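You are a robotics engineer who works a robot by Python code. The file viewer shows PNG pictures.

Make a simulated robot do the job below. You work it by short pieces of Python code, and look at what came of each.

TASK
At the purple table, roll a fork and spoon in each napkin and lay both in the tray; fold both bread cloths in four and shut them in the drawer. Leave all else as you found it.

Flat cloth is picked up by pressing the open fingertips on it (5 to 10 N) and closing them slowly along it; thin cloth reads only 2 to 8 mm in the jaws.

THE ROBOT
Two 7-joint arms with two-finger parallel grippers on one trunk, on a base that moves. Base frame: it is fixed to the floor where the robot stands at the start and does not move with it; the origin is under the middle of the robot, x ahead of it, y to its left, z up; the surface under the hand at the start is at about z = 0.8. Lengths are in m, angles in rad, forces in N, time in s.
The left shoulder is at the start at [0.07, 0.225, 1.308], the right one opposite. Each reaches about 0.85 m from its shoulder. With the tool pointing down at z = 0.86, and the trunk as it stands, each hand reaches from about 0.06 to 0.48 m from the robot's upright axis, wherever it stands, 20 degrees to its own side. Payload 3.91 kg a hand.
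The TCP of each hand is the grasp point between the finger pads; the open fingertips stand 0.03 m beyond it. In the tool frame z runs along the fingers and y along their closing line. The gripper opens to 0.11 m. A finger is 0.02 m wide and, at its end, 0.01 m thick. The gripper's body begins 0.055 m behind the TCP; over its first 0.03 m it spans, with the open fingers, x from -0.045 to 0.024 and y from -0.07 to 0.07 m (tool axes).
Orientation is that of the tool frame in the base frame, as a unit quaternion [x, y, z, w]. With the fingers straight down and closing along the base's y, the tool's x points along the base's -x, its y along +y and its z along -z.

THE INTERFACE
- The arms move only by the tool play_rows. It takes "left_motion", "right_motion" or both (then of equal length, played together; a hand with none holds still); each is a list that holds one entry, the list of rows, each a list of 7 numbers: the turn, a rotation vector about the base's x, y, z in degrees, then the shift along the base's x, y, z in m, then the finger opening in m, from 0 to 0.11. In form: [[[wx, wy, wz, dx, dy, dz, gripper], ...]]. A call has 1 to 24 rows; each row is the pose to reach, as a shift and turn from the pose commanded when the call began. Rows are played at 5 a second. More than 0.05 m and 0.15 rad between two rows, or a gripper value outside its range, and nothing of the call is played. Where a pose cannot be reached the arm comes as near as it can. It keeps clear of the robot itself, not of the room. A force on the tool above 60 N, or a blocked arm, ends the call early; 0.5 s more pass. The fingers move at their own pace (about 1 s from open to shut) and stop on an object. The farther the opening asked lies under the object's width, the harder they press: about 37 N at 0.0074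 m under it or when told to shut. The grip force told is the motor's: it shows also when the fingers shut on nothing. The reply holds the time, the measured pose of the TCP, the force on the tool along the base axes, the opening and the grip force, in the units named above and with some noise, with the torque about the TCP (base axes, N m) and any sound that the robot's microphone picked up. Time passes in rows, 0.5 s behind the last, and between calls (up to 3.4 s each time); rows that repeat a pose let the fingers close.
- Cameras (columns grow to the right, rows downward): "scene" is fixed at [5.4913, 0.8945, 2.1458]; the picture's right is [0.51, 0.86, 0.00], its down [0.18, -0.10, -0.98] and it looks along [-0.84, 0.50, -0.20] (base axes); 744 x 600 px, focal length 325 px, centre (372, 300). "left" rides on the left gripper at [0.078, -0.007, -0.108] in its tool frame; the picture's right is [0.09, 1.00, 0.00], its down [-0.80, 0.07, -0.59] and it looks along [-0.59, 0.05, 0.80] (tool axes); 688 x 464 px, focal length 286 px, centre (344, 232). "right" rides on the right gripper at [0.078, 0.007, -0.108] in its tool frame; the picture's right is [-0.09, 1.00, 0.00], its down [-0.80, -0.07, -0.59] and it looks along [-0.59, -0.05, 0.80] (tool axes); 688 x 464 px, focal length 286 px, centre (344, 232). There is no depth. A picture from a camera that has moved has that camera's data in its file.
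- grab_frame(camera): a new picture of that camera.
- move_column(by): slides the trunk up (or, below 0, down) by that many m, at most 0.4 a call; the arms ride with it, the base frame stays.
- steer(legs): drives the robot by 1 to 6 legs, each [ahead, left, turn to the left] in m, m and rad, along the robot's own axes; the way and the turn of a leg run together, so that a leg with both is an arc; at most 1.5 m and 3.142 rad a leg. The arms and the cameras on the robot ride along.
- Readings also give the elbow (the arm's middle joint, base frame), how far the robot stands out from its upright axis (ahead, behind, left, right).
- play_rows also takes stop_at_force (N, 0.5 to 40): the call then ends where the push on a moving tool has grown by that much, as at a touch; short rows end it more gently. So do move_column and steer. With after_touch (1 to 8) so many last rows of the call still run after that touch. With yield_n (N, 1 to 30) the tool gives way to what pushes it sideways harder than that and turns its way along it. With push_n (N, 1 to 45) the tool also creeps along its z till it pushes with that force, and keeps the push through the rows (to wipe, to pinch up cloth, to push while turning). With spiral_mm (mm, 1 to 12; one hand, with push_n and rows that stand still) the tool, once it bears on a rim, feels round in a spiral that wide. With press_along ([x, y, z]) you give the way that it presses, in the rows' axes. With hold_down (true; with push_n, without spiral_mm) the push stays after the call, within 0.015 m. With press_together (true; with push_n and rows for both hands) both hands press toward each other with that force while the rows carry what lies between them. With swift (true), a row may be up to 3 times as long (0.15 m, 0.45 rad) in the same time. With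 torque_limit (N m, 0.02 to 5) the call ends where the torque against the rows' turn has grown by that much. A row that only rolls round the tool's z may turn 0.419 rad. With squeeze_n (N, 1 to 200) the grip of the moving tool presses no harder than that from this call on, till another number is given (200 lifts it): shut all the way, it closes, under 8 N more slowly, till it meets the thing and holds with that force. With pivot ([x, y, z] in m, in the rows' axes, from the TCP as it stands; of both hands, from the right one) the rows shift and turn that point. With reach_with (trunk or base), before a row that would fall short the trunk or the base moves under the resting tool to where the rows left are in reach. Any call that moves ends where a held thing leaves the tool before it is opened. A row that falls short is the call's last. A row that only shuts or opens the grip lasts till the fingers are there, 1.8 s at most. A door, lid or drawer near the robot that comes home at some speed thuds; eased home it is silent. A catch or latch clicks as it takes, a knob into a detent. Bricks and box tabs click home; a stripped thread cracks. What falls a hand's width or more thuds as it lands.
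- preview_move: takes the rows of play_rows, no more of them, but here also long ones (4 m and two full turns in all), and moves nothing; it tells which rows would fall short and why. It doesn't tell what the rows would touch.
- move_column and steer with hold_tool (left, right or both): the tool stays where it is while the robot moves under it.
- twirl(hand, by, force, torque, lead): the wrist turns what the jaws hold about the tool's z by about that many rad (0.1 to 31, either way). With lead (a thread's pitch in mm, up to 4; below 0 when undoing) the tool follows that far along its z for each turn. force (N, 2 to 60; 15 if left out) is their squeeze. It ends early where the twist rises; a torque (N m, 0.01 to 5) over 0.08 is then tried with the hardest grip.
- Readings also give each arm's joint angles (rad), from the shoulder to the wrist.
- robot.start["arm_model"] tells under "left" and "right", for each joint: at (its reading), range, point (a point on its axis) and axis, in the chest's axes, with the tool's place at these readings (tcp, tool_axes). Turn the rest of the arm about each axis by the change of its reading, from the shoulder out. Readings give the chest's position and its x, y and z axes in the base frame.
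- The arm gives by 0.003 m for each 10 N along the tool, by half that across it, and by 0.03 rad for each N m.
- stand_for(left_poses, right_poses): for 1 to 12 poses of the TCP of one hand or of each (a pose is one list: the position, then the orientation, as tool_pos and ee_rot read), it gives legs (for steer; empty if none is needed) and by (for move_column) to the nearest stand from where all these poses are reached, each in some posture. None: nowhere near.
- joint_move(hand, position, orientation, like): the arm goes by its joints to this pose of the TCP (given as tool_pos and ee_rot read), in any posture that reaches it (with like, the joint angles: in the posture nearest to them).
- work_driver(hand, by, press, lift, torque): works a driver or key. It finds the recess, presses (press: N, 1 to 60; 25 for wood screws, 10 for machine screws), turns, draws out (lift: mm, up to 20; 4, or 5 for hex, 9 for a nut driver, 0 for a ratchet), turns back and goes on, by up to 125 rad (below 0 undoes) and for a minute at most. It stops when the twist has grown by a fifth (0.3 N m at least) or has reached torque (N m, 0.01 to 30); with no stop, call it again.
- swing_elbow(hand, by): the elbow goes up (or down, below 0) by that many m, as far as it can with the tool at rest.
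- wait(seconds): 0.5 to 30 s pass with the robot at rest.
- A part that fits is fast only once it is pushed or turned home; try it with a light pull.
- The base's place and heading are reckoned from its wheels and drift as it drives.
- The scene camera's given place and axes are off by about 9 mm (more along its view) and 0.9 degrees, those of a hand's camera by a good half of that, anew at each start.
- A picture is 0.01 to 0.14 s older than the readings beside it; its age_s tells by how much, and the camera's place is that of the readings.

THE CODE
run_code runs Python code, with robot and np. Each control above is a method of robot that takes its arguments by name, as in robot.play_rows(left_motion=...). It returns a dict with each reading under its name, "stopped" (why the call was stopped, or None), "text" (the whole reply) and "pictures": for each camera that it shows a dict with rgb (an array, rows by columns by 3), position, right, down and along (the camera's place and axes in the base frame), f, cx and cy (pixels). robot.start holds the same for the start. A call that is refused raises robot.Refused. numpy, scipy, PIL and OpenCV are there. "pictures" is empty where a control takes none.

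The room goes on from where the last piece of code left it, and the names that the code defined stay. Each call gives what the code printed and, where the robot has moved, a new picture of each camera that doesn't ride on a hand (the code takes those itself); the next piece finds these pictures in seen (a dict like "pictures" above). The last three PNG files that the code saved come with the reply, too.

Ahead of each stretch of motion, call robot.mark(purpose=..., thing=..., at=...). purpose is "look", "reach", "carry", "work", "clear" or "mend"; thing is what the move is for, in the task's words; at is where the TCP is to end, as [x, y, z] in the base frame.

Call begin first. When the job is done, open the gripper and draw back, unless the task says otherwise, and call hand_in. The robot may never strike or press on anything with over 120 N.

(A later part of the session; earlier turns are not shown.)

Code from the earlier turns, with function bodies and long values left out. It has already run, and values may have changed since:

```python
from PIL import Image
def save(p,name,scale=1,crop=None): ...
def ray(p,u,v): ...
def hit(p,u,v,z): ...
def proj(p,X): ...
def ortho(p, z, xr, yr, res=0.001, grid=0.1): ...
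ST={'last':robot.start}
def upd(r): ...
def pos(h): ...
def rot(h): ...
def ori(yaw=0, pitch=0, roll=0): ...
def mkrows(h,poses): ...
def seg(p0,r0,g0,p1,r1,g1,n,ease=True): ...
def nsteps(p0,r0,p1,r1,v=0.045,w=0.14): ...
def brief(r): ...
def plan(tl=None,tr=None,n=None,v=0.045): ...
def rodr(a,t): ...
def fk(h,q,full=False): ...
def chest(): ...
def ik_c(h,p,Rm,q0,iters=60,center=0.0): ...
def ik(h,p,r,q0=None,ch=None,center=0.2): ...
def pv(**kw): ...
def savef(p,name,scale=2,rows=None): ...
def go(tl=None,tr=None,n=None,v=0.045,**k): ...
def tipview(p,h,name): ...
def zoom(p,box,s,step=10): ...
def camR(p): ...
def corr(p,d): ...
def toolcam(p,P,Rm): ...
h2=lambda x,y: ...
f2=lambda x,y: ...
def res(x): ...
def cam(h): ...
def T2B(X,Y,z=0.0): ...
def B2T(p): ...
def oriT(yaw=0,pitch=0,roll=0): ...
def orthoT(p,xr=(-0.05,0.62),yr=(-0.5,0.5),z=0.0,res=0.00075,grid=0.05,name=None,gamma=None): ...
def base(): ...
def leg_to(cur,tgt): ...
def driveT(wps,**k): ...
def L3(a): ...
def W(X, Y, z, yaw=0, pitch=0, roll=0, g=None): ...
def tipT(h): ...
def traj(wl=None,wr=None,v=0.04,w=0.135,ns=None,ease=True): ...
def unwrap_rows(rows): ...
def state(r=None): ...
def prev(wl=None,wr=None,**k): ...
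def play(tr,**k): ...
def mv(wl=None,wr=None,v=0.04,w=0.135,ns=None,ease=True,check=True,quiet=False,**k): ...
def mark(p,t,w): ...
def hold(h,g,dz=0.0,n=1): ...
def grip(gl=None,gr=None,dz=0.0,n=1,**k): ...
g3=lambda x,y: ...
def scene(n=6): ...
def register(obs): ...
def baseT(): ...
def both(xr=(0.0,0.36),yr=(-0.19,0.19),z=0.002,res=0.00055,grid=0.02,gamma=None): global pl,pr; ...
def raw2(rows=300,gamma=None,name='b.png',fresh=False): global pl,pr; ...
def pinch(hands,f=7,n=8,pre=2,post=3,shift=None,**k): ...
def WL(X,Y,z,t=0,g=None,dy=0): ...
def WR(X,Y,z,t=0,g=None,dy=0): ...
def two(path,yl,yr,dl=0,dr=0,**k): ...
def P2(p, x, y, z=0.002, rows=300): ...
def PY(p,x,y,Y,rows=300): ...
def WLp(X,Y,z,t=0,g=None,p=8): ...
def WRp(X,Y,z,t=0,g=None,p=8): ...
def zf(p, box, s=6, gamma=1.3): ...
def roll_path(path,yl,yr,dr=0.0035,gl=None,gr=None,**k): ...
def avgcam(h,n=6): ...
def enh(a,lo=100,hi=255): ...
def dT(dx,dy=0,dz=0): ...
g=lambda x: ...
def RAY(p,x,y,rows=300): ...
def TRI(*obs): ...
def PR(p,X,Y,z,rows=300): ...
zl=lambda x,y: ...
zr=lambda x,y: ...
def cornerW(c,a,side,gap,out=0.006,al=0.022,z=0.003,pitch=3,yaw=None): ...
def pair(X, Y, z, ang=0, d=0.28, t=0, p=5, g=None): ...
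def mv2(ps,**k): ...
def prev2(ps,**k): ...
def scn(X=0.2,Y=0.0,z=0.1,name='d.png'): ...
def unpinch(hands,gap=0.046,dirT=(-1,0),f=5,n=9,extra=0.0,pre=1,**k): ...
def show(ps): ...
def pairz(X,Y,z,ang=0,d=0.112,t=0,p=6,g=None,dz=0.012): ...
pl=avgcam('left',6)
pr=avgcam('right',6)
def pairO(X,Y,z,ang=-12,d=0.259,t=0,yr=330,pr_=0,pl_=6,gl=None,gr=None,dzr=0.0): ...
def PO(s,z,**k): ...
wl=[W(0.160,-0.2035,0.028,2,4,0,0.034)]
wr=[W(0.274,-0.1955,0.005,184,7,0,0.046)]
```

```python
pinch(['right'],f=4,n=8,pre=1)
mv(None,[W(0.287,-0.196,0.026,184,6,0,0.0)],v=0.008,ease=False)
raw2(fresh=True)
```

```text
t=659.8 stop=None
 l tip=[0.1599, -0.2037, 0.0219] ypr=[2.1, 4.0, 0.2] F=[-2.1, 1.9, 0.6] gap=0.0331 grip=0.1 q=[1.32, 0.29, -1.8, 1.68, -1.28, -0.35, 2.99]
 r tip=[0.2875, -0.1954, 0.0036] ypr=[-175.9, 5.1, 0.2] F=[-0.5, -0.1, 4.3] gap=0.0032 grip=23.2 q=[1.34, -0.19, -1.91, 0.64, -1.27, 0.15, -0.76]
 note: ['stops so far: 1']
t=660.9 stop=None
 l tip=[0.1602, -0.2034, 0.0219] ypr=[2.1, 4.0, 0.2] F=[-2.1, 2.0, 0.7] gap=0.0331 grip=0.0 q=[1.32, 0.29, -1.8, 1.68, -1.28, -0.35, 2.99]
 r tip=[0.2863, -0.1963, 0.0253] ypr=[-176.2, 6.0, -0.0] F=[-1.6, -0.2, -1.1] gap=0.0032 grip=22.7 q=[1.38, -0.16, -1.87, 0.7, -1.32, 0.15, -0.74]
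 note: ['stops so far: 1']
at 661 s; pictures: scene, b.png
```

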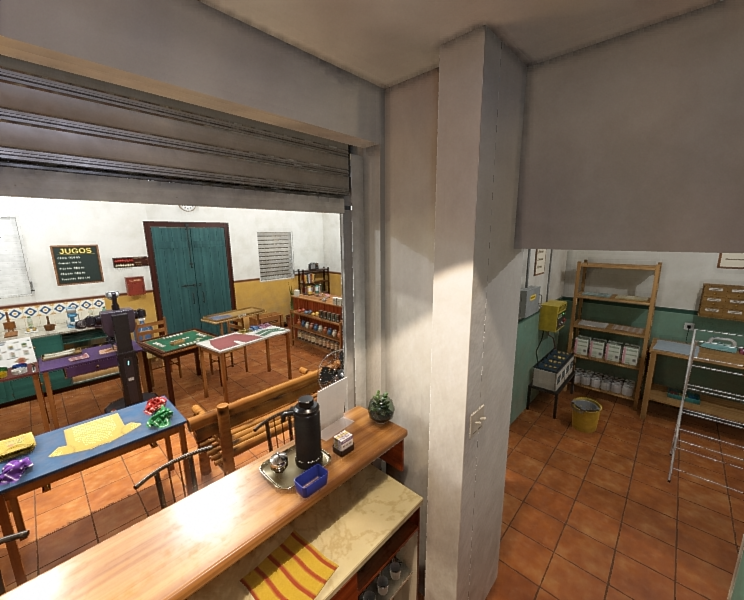

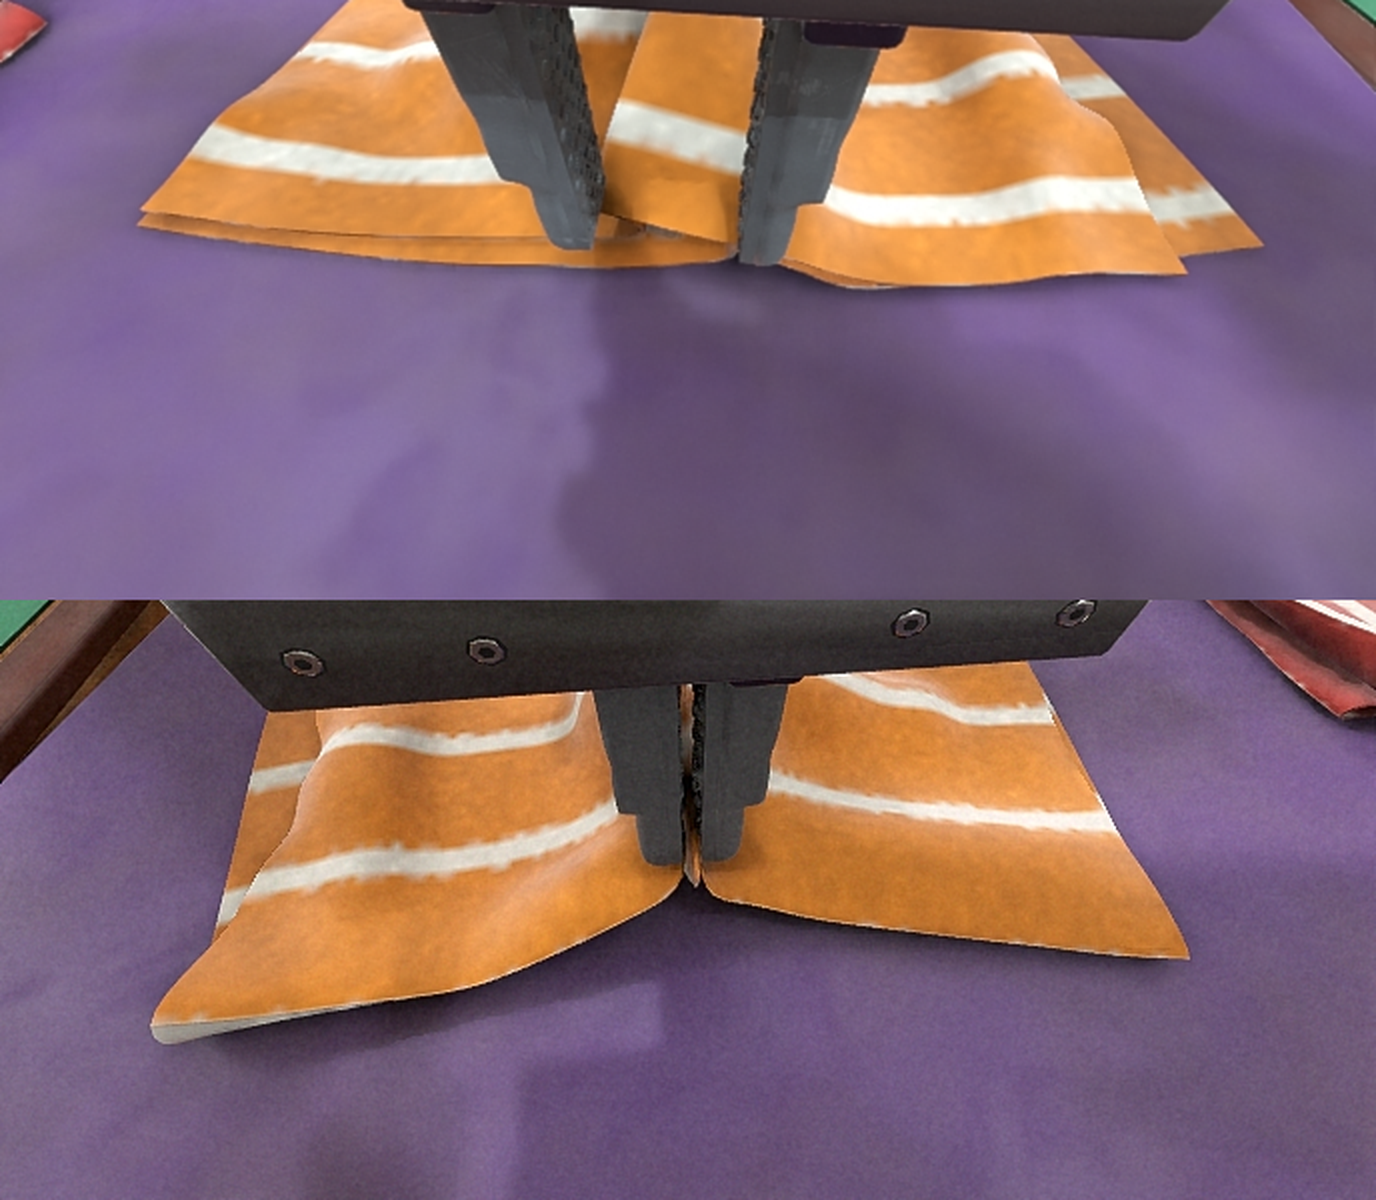

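```python
mark('reach','orange bread cloth',W(0.18,-0.21,0.004,2,4))
mv([W(0.16,-0.206,0.04,1,4,0,0.06),W(0.172,-0.21,0.042,1,5,0,0.075)],None,ns=[2,2],ease=False)
both(xr=(0.10,0.36),yr=(-0.40,-0.02),res=0.00056,z=0.003)
raw2()
```

```text
NOT PLAYED: left hand would fall short: row 4 (row 4: the arm would meet the other arm; short by 0.008 m and 0.017 rad; another posture of the arm reaches the last pose; with reach_with the robot looks for a place from which the rows are in reach)
Traceback (most recent call last):
  File "code227", line 2, in <module>
    mv([W(0.16,-0.206,0.04,1,4,0,0.06),W(0.172,-0.21,0.042,1,5,0,0.075)],None,ns=[2,2],ease=False)
    ~~^^^^^^^^^^^^^^^^^^^^^^^^^^^^^^^^^^^^^^^^^^^^^^^^^^^^^^^^^^^^^^^^^^^^^^^^^^^^^^^^^^^^^^^^^^^^
  File "code14", line 60, in mv
    if 'every row is in reach' not in t: print('NOT PLAYED:',t); raise RuntimeError('reach')
                                                                 ^^^^^^^^^^^^^^^^^^^^^^^^^^^
RuntimeError: reach
at 661 s; pictures: scene
```

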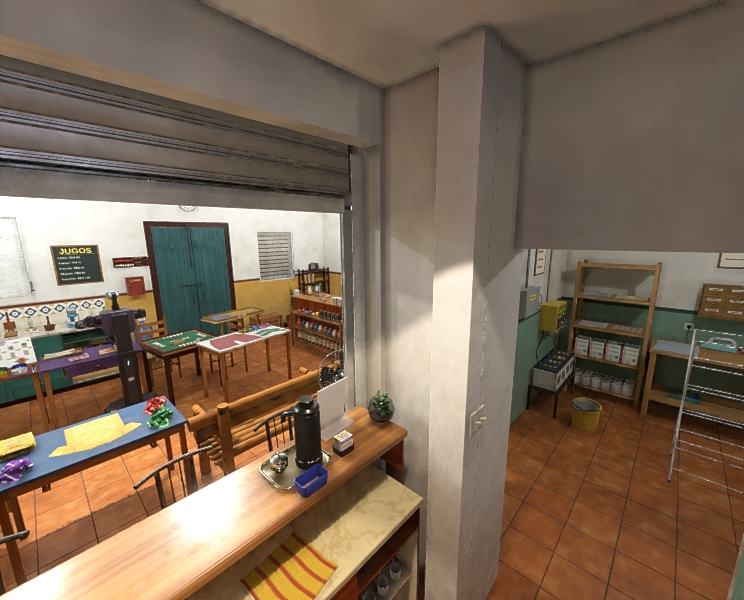

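```python
wl=[W(0.16,-0.206,0.04,0,7,0,0.06),W(0.168,-0.21,0.042,-1,10,0,0.075)]
wr=[W(0.287,-0.196,0.026,184,8,0,0.0),W(0.287,-0.196,0.026,184,10,0,0.0)]
print(prev(wl+[W(0.183,-0.21,0.003,-1,10)],wr)[1][:250])
mv(wl,wr,ns=[2,2],ease=False)
both(xr=(0.10,0.36),yr=(-0.40,-0.02),res=0.00056,z=0.003)
raw2()
```

```text
every row is in reach
t=665.4 stop=None
 l tip=[0.1673, -0.2102, 0.0413] ypr=[-0.8, 9.8, -0.3] F=[-0.4, 1.8, 2.2] gap=0.0750 grip=0.1 q=[1.36, 0.29, -1.8, 1.76, -1.29, -0.43, 3.01]
 r tip=[0.2873, -0.1961, 0.025] ypr=[-175.9, 10.0, -0.1] F=[-0.2, -2.3, -0.1] gap=0.0032 grip=22.8 q=[0.9, -0.28, -0.17, 0.48, -1.33, -1.57, -1.55]
 note: ['stops so far: 1']
at 665 s; pictures: scene, a.png, b.png
```

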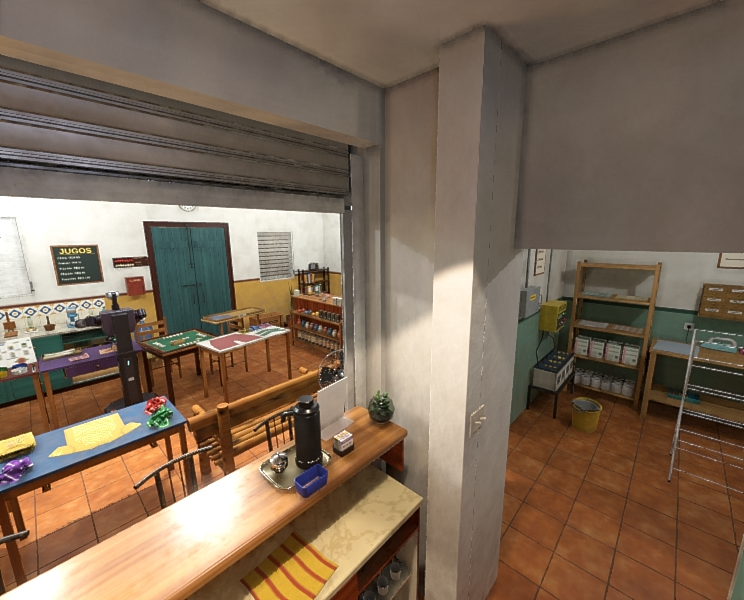

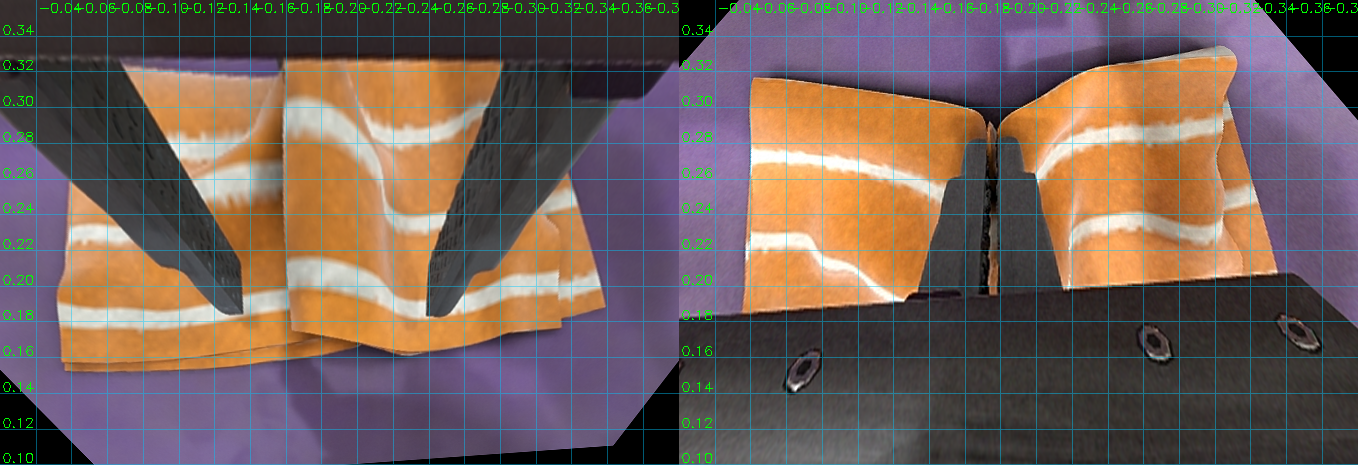

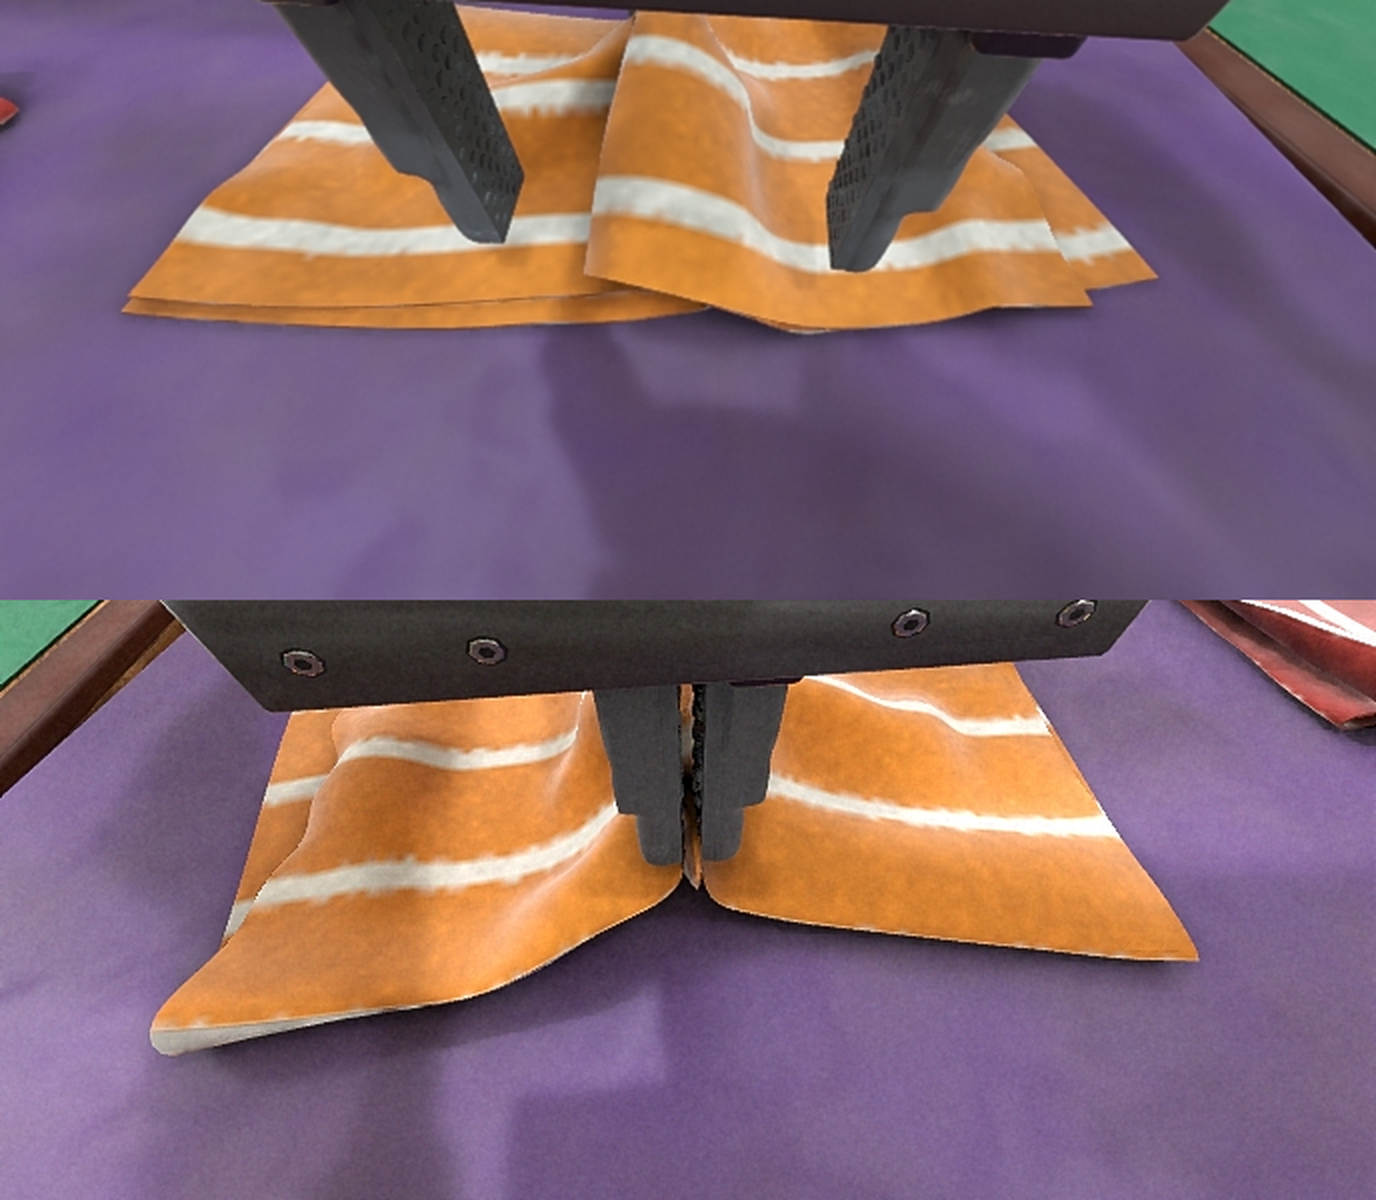

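```python
print(B2T(np.array(ST['last']['right_elbow'])))
mark('mend','orange bread cloth',W(0.183,-0.209,0.004,-1,10))
mv([W(0.180,-0.209,0.025,-1,10,0,0.07),W(0.183,-0.209,0.005,-1,10,0,0.07)],None,ns=[2,3],ease=False)
p,r_=pos('left'),rot('left')
r=play({'left':[(p,r_,0.07)]+[(p,r_,g) for g in np.linspace(0.075,0.108,7)]+[(p,r_,0.108)]},push_n=5); state(r)
raw2(fresh=True)
```

```text
[ 0.06555371 -0.36138777  0.3105    ]
t=666.9 stop=None
 l tip=[0.1833, -0.2085, 0.0052] ypr=[-1.0, 10.1, 0.1] F=[-2.9, 1.6, 1.6] gap=0.0701 grip=0.1 q=[1.3, 0.27, -1.84, 1.64, -1.2, -0.46, 2.9]
 r tip=[0.2874, -0.1962, 0.0249] ypr=[-175.9, 10.0, -0.1] F=[-0.1, -2.3, -0.1] gap=0.0032 grip=22.9 q=[0.9, -0.28, -0.17, 0.48, -1.33, -1.57, -1.55]
 note: ['stops so far: 1']
t=680.0 stop=None
 l tip=[0.1834, -0.2091, 0.0047] ypr=[-1.1, 10.1, 0.0] F=[-4.3, 1.8, 4.1] gap=0.1077 grip=0.0 q=[1.3, 0.28, -1.84, 1.64, -1.2, -0.46, 2.89]
 r tip=[0.2872, -0.1964, 0.025] ypr=[-175.9, 10.0, -0.1] F=[-0.6, -1.1, 0.0] gap=0.0032 grip=22.7 q=[0.9, -0.28, -0.17, 0.47, -1.33, -1.57, -1.55]
 note: ['stops so far: 1']
at 680 s; pictures: scene, b.png
```

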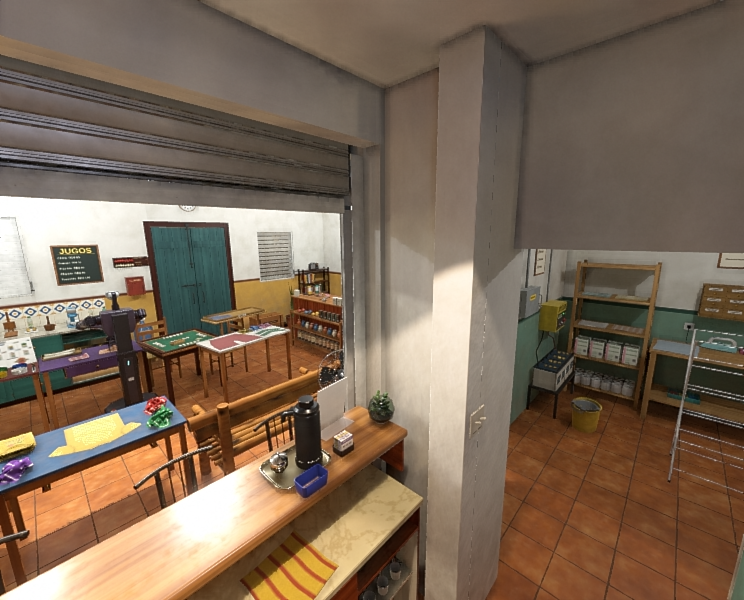

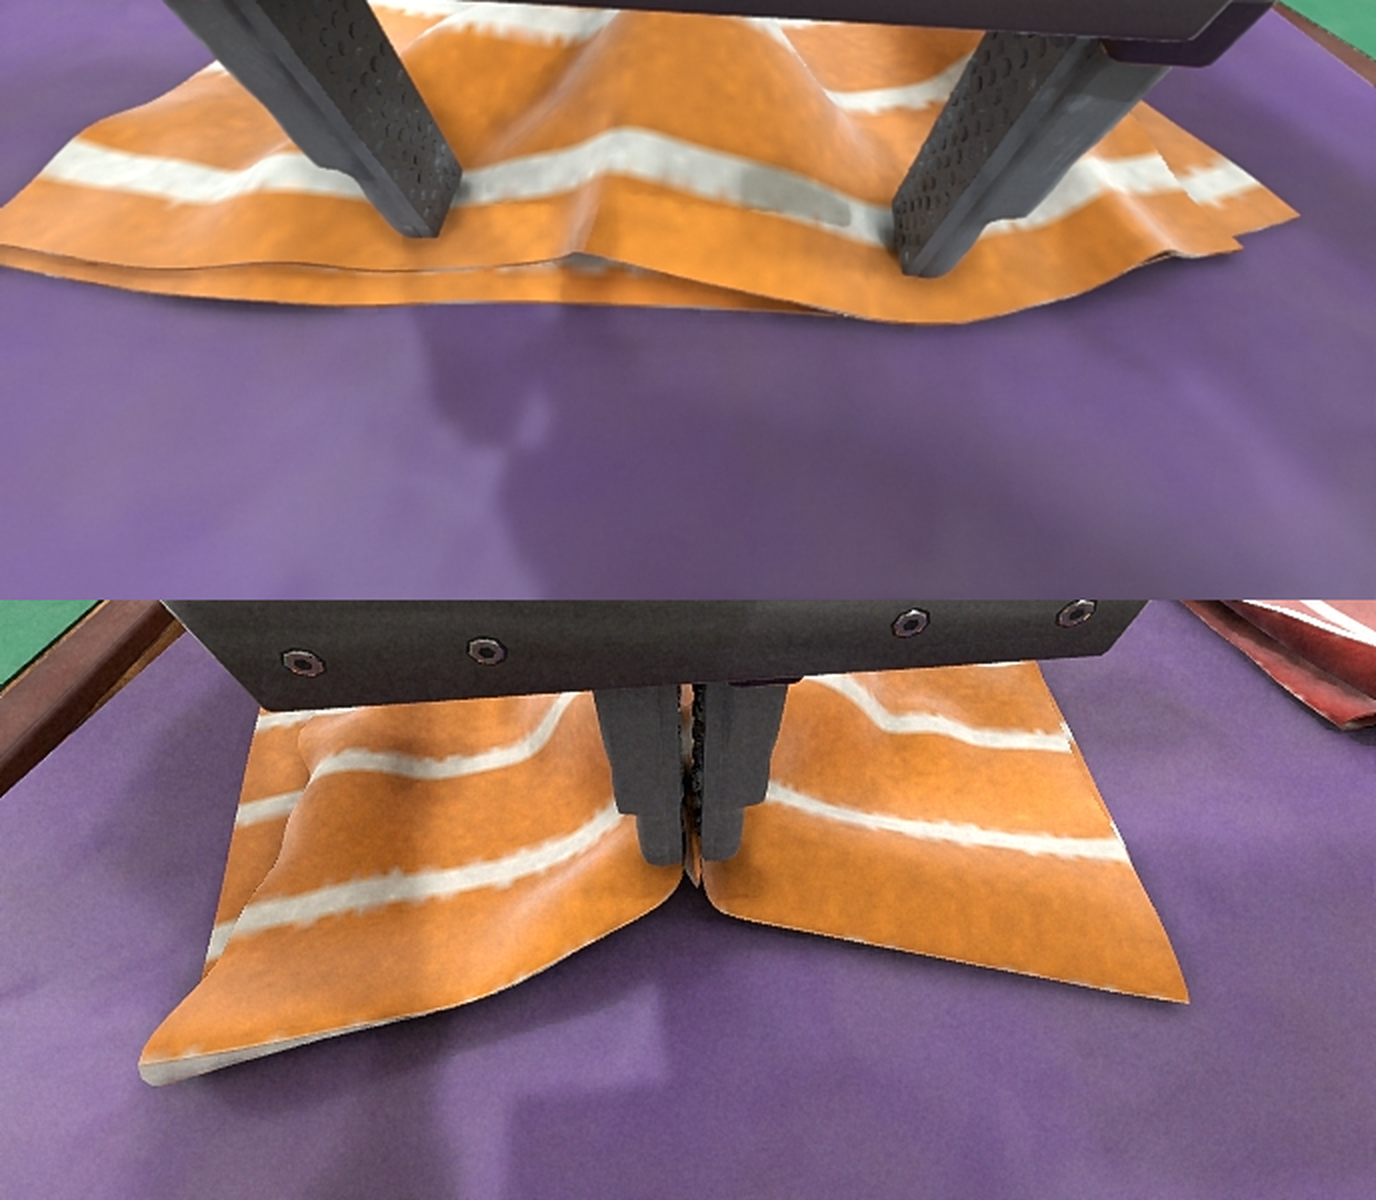

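```python
for xy,z in (((0,243),0.003),((0,268),0.002),((1243,247),0.003),((1299,214),0.002),((578,254),0.01),((660,305),0.002)): print(xy,P2(pl,*xy,z))
p,r_=pos('left'),rot('left')
mark('work','orange bread cloth',(p,r_,0))
r=play({'left':[(p,r_,g) for g in np.linspace(0.10,0.056,6)]},push_n=6); state(r)
raw2(fresh=True)
```

```text
(0, 243) [ 0.1662 -0.0529  0.003 ]
(0, 268) [ 0.1603 -0.0579  0.002 ]
(1243, 247) [ 0.1882 -0.3484  0.003 ]
(1299, 214) [ 0.2011 -0.3711  0.002 ]
(578, 254) [ 0.1688 -0.1902  0.01  ]
(660, 305) [ 0.1624 -0.2089  0.002 ]
t=684.0 stop=None
 l tip=[0.1837, -0.2096, 0.0046] ypr=[-1.1, 10.1, 0.0] F=[-3.8, 2.2, 6.5] gap=0.0553 grip=0.4 q=[1.29, 0.27, -1.83, 1.64, -1.2, -0.46, 2.88]
 r tip=[0.2871, -0.1965, 0.0251] ypr=[-175.9, 9.9, -0.1] F=[0.6, 0.8, 0.8] gap=0.0032 grip=23.0 q=[0.9, -0.28, -0.17, 0.47, -1.33, -1.57, -1.55]
 note: ['stops so far: 1']
at 684 s; pictures: scene, b.png
```

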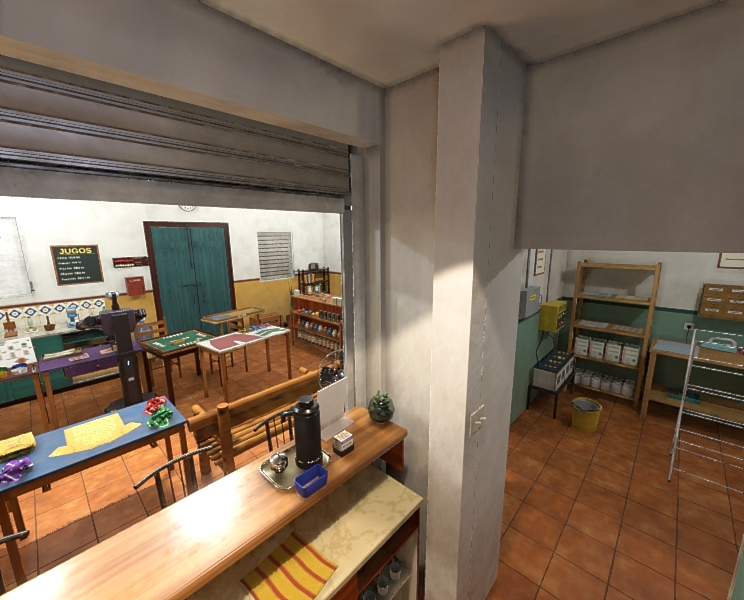

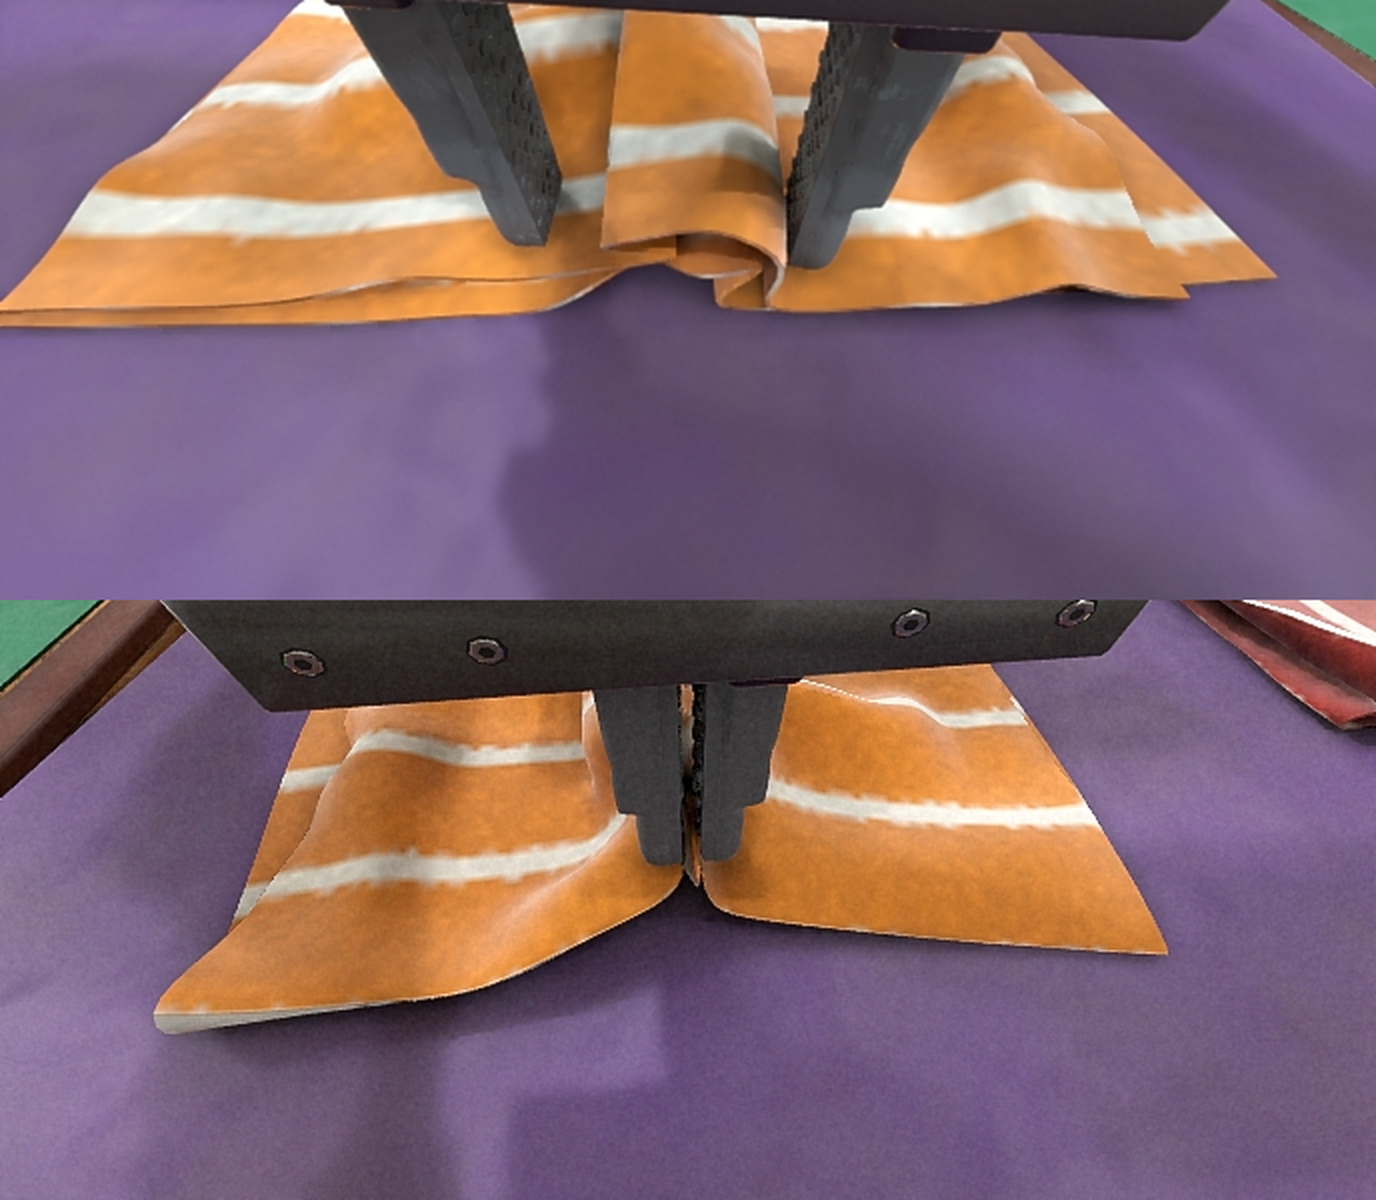

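```python
p,r_=pos('left'),rot('left')
mark('mend','orange bread cloth',(p,r_,0))
r=play({'left':[(p+[0,0,-0.0015],r_,g) for g in (0.066,0.077,0.088,0.098,0.098)]}); state(r)
raw2(fresh=True)
```

```text
t=685.5 stop=None
 l tip=[0.1842, -0.21, 0.0045] ypr=[-1.2, 10.1, 0.0] F=[-4.5, 1.6, 10.1] gap=0.0973 grip=0.1 q=[1.29, 0.27, -1.83, 1.64, -1.2, -0.46, 2.88]
 r tip=[0.287, -0.1964, 0.0251] ypr=[-175.9, 10.0, -0.1] F=[0.8, 1.0, 0.7] gap=0.0032 grip=23.0 q=[0.9, -0.28, -0.17, 0.47, -1.33, -1.56, -1.55]
 note: ['stops so far: 1']
at 686 s; pictures: scene, b.png
```

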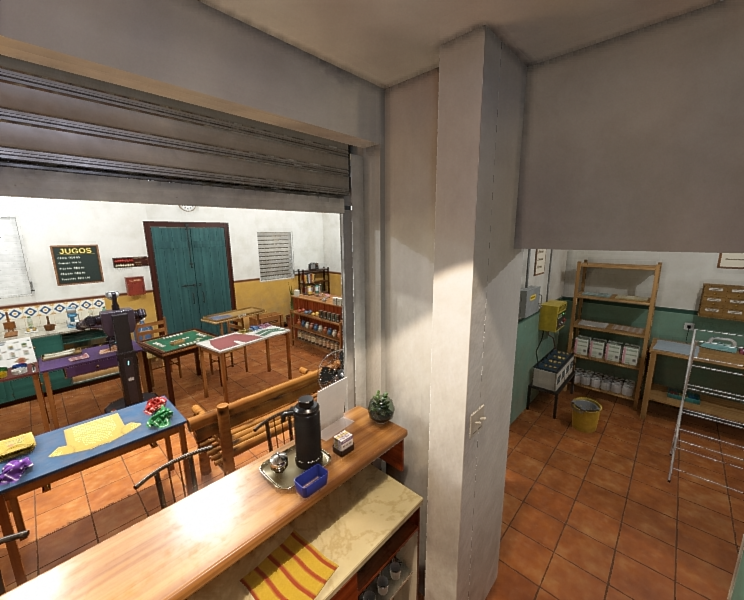

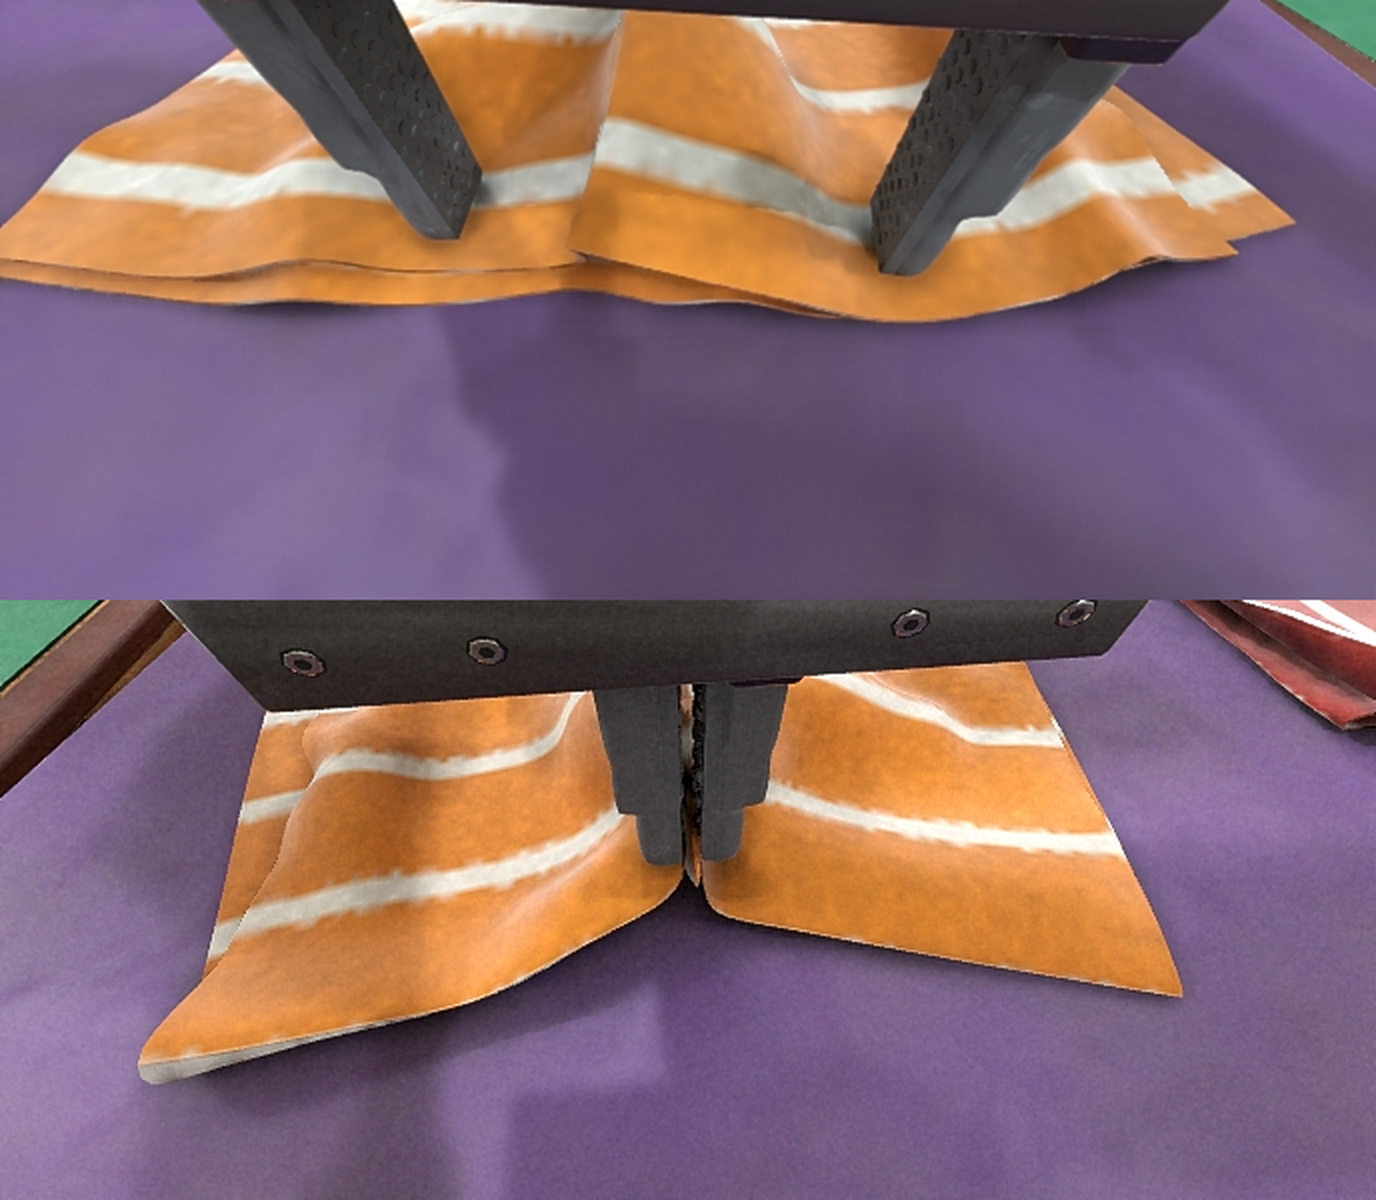

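```python
wl=[W(0.180,-0.211,0.026,-1,10,0,0.097),W(0.178,-0.213,0.03,-1,10,0,0.048),W(0.182,-0.213,0.005,-1,10,0,0.048)]
mark('work','orange bread cloth',wl[-1])
mv(wl,None,ns=[2,4,3],ease=False)
raw2(fresh=True,name='a.png')
p,r_=pos('left'),rot('left')
r=play({'left':[(p,r_,g) for g in (0.048,0.042,0.036,0.03,0.024)]},push_n=5); state(r)
raw2(fresh=True)
```

```text
t=688.6 stop=None
 l tip=[0.1816, -0.2124, 0.0046] ypr=[-0.7, 9.9, -0.1] F=[-1.8, 0.9, 7.5] gap=0.0505 grip=1.4 q=[1.28, 0.27, -1.82, 1.63, -1.22, -0.47, 2.89]
 r tip=[0.2872, -0.1964, 0.0251] ypr=[-175.9, 10.0, -0.1] F=[-1.1, -0.2, -1.1] gap=0.0032 grip=23.1 q=[0.9, -0.28, -0.17, 0.47, -1.33, -1.56, -1.55]
 note: ['stops so far: 1']
t=696.1 stop=None
 l tip=[0.1814, -0.2124, 0.0047] ypr=[-1.0, 10.1, 0.4] F=[-2.2, 2.1, 5.3] gap=0.0234 grip=1.4 q=[1.28, 0.26, -1.82, 1.63, -1.22, -0.48, 2.89]
 r tip=[0.2873, -0.1965, 0.025] ypr=[-175.9, 10.0, -0.1] F=[-0.8, -0.7, -1.2] gap=0.0032 grip=23.2 q=[0.9, -0.28, -0.17, 0.47, -1.33, -1.57, -1.55]
 note: ['stops so far: 1']
at 696 s; pictures: scene, a.png, b.png
```

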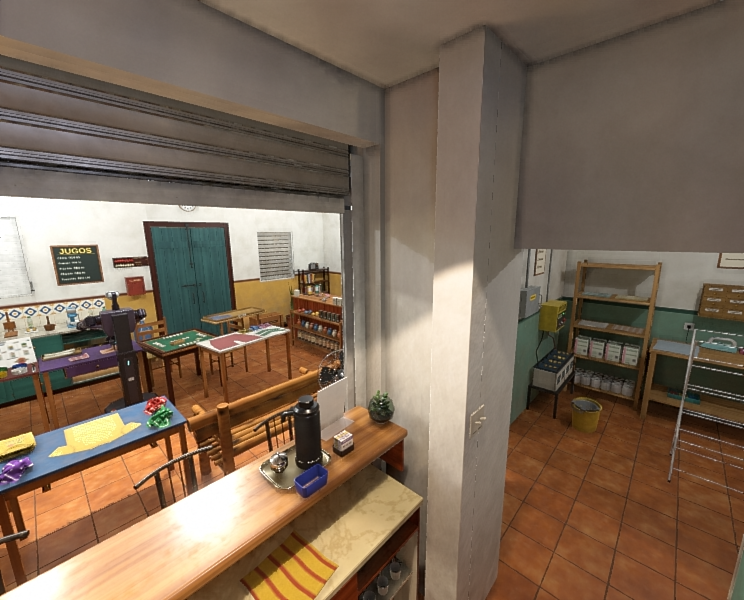

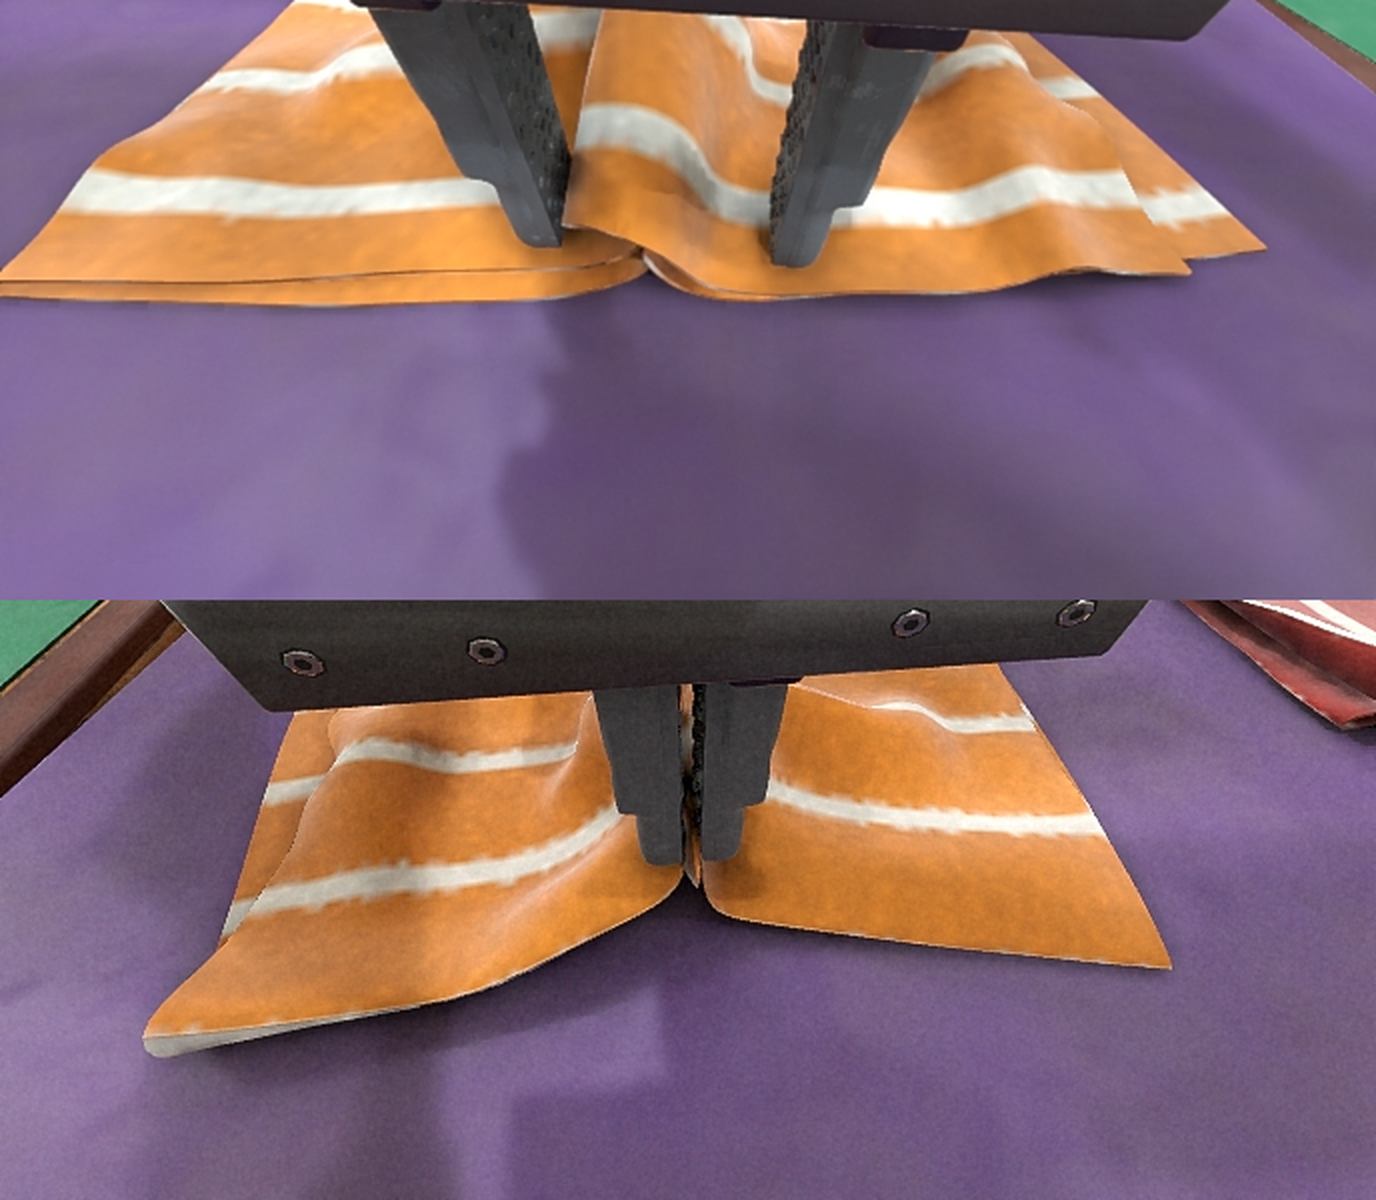

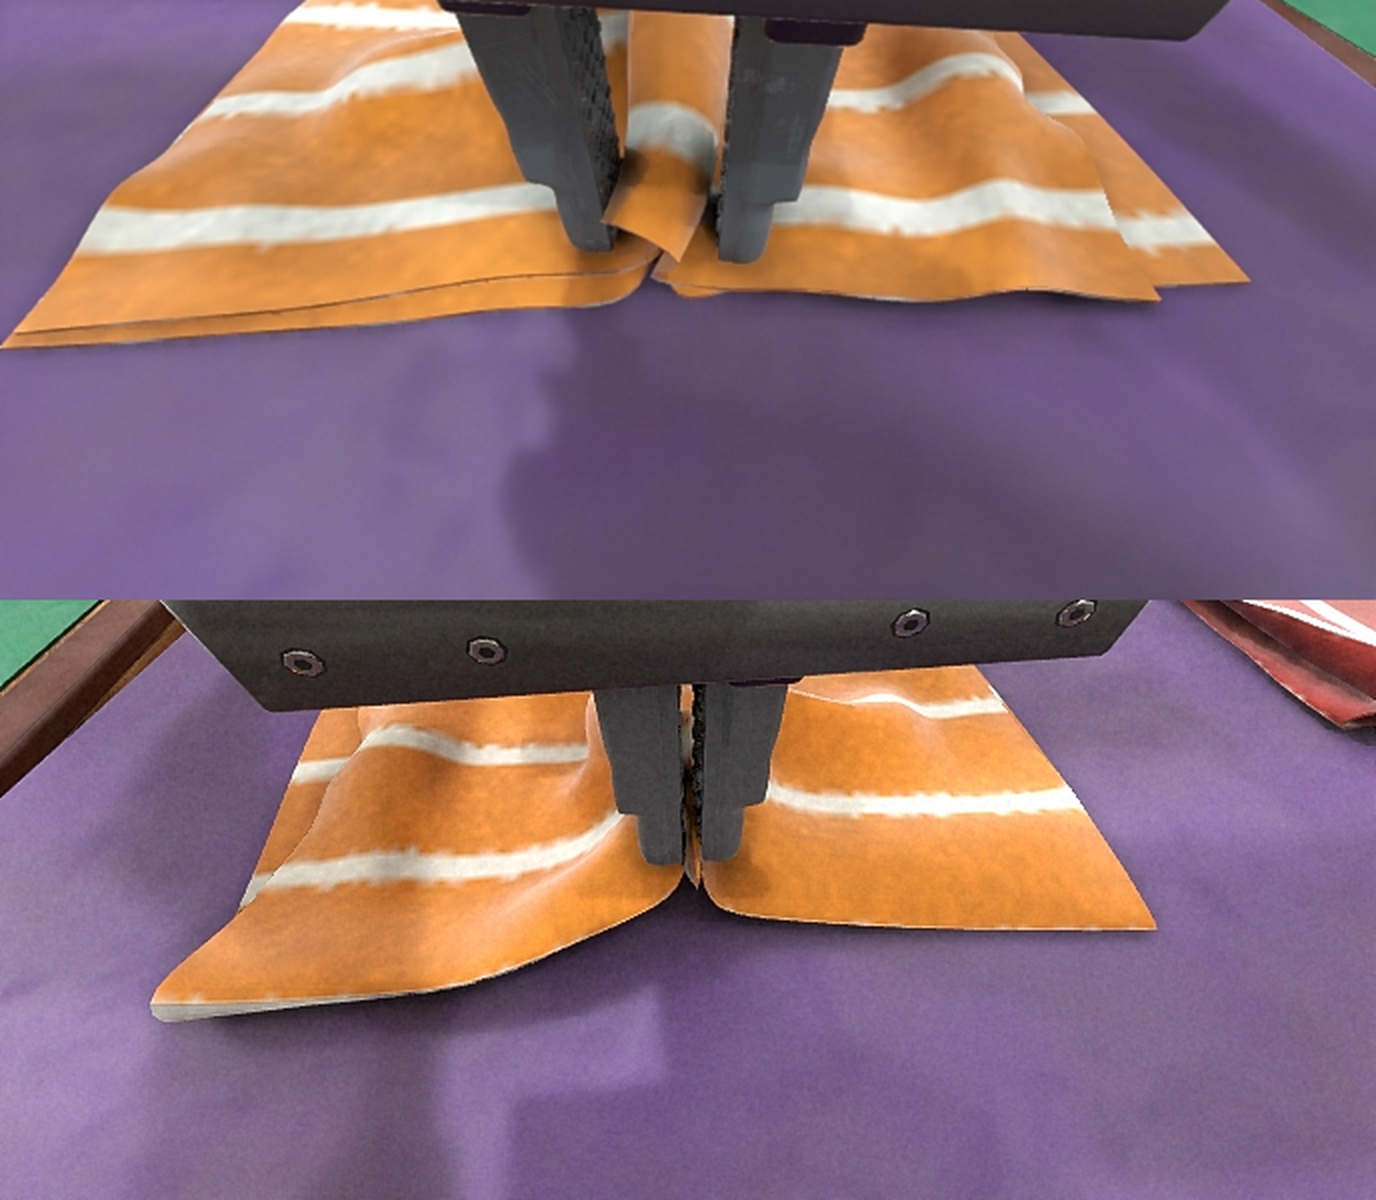

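```python
p,r_=pos('left'),rot('left')
r=play({'left':[(p+[0,0,0.001],r_,g) for g in (0.016,0.008,0.0,0.0)]}); state(r)
raw2(fresh=True,name='a.png')
def pairq(X,Y,z,ang,d=0.106,t=0,p=10,g=None,dz=0.012): return pairz(X,Y,z,ang,d,t,p,g,dz)
ps=[pairq(0.225,-0.204,0.05,92)]
print(prev2(ps)[1][:200])
mv2(ps,v=0.015)
raw2(fresh=True); print(B2T(np.array(ST['last']['right_elbow'])))
```

```text
t=698.2 stop=None
 l tip=[0.1812, -0.2117, 0.0049] ypr=[-1.0, 9.9, 0.2] F=[-1.4, 2.4, 1.9] gap=0.0040 grip=23.0 q=[1.28, 0.27, -1.82, 1.64, -1.22, -0.48, 2.89]
 r tip=[0.2872, -0.1963, 0.0249] ypr=[-175.9, 10.0, -0.1] F=[-0.7, -0.6, -1.2] gap=0.0032 grip=22.8 q=[0.9, -0.28, -0.17, 0.47, -1.33, -1.57, -1.55]
 note: ['stops so far: 1']
right hand would fall short: row 1, 2 (row 1: the arm would meet the robot's body; short by 0.004 m and 0.0 rad; another posture of the arm reaches the last pose; with reach_with the robot looks for a
NOT PLAYED: right hand would fall short: row 3, 4, 5 (row 3: the arm would meet the robot's body; short by 0.007 m and 0.0 rad; another posture of the arm reaches the last pose; with reach_with the robot looks for a place from which the rows are in reach)
Traceback (most recent call last):
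  File "code233", line 7, in <module>
    mv2(ps,v=0.015)
    ~~~^^^^^^^^^^^^
  File "code173", line 10, in mv2
    def mv2(ps,**k): return mv([p[0] for p in ps],[p[1] for p in ps],**k)
                            ~~^^^^^^^^^^^^^^^^^^^^^^^^^^^^^^^^^^^^^^^^^^^
  File "code14", line 60, in mv
    if 'every row is in reach' not in t: print('NOT PLAYED:',t); raise RuntimeError('reach')
                                                                 ^^^^^^^^^^^^^^^^^^^^^^^^^^^
RuntimeError: reach
at 698 s; pictures: scene, a.png
```

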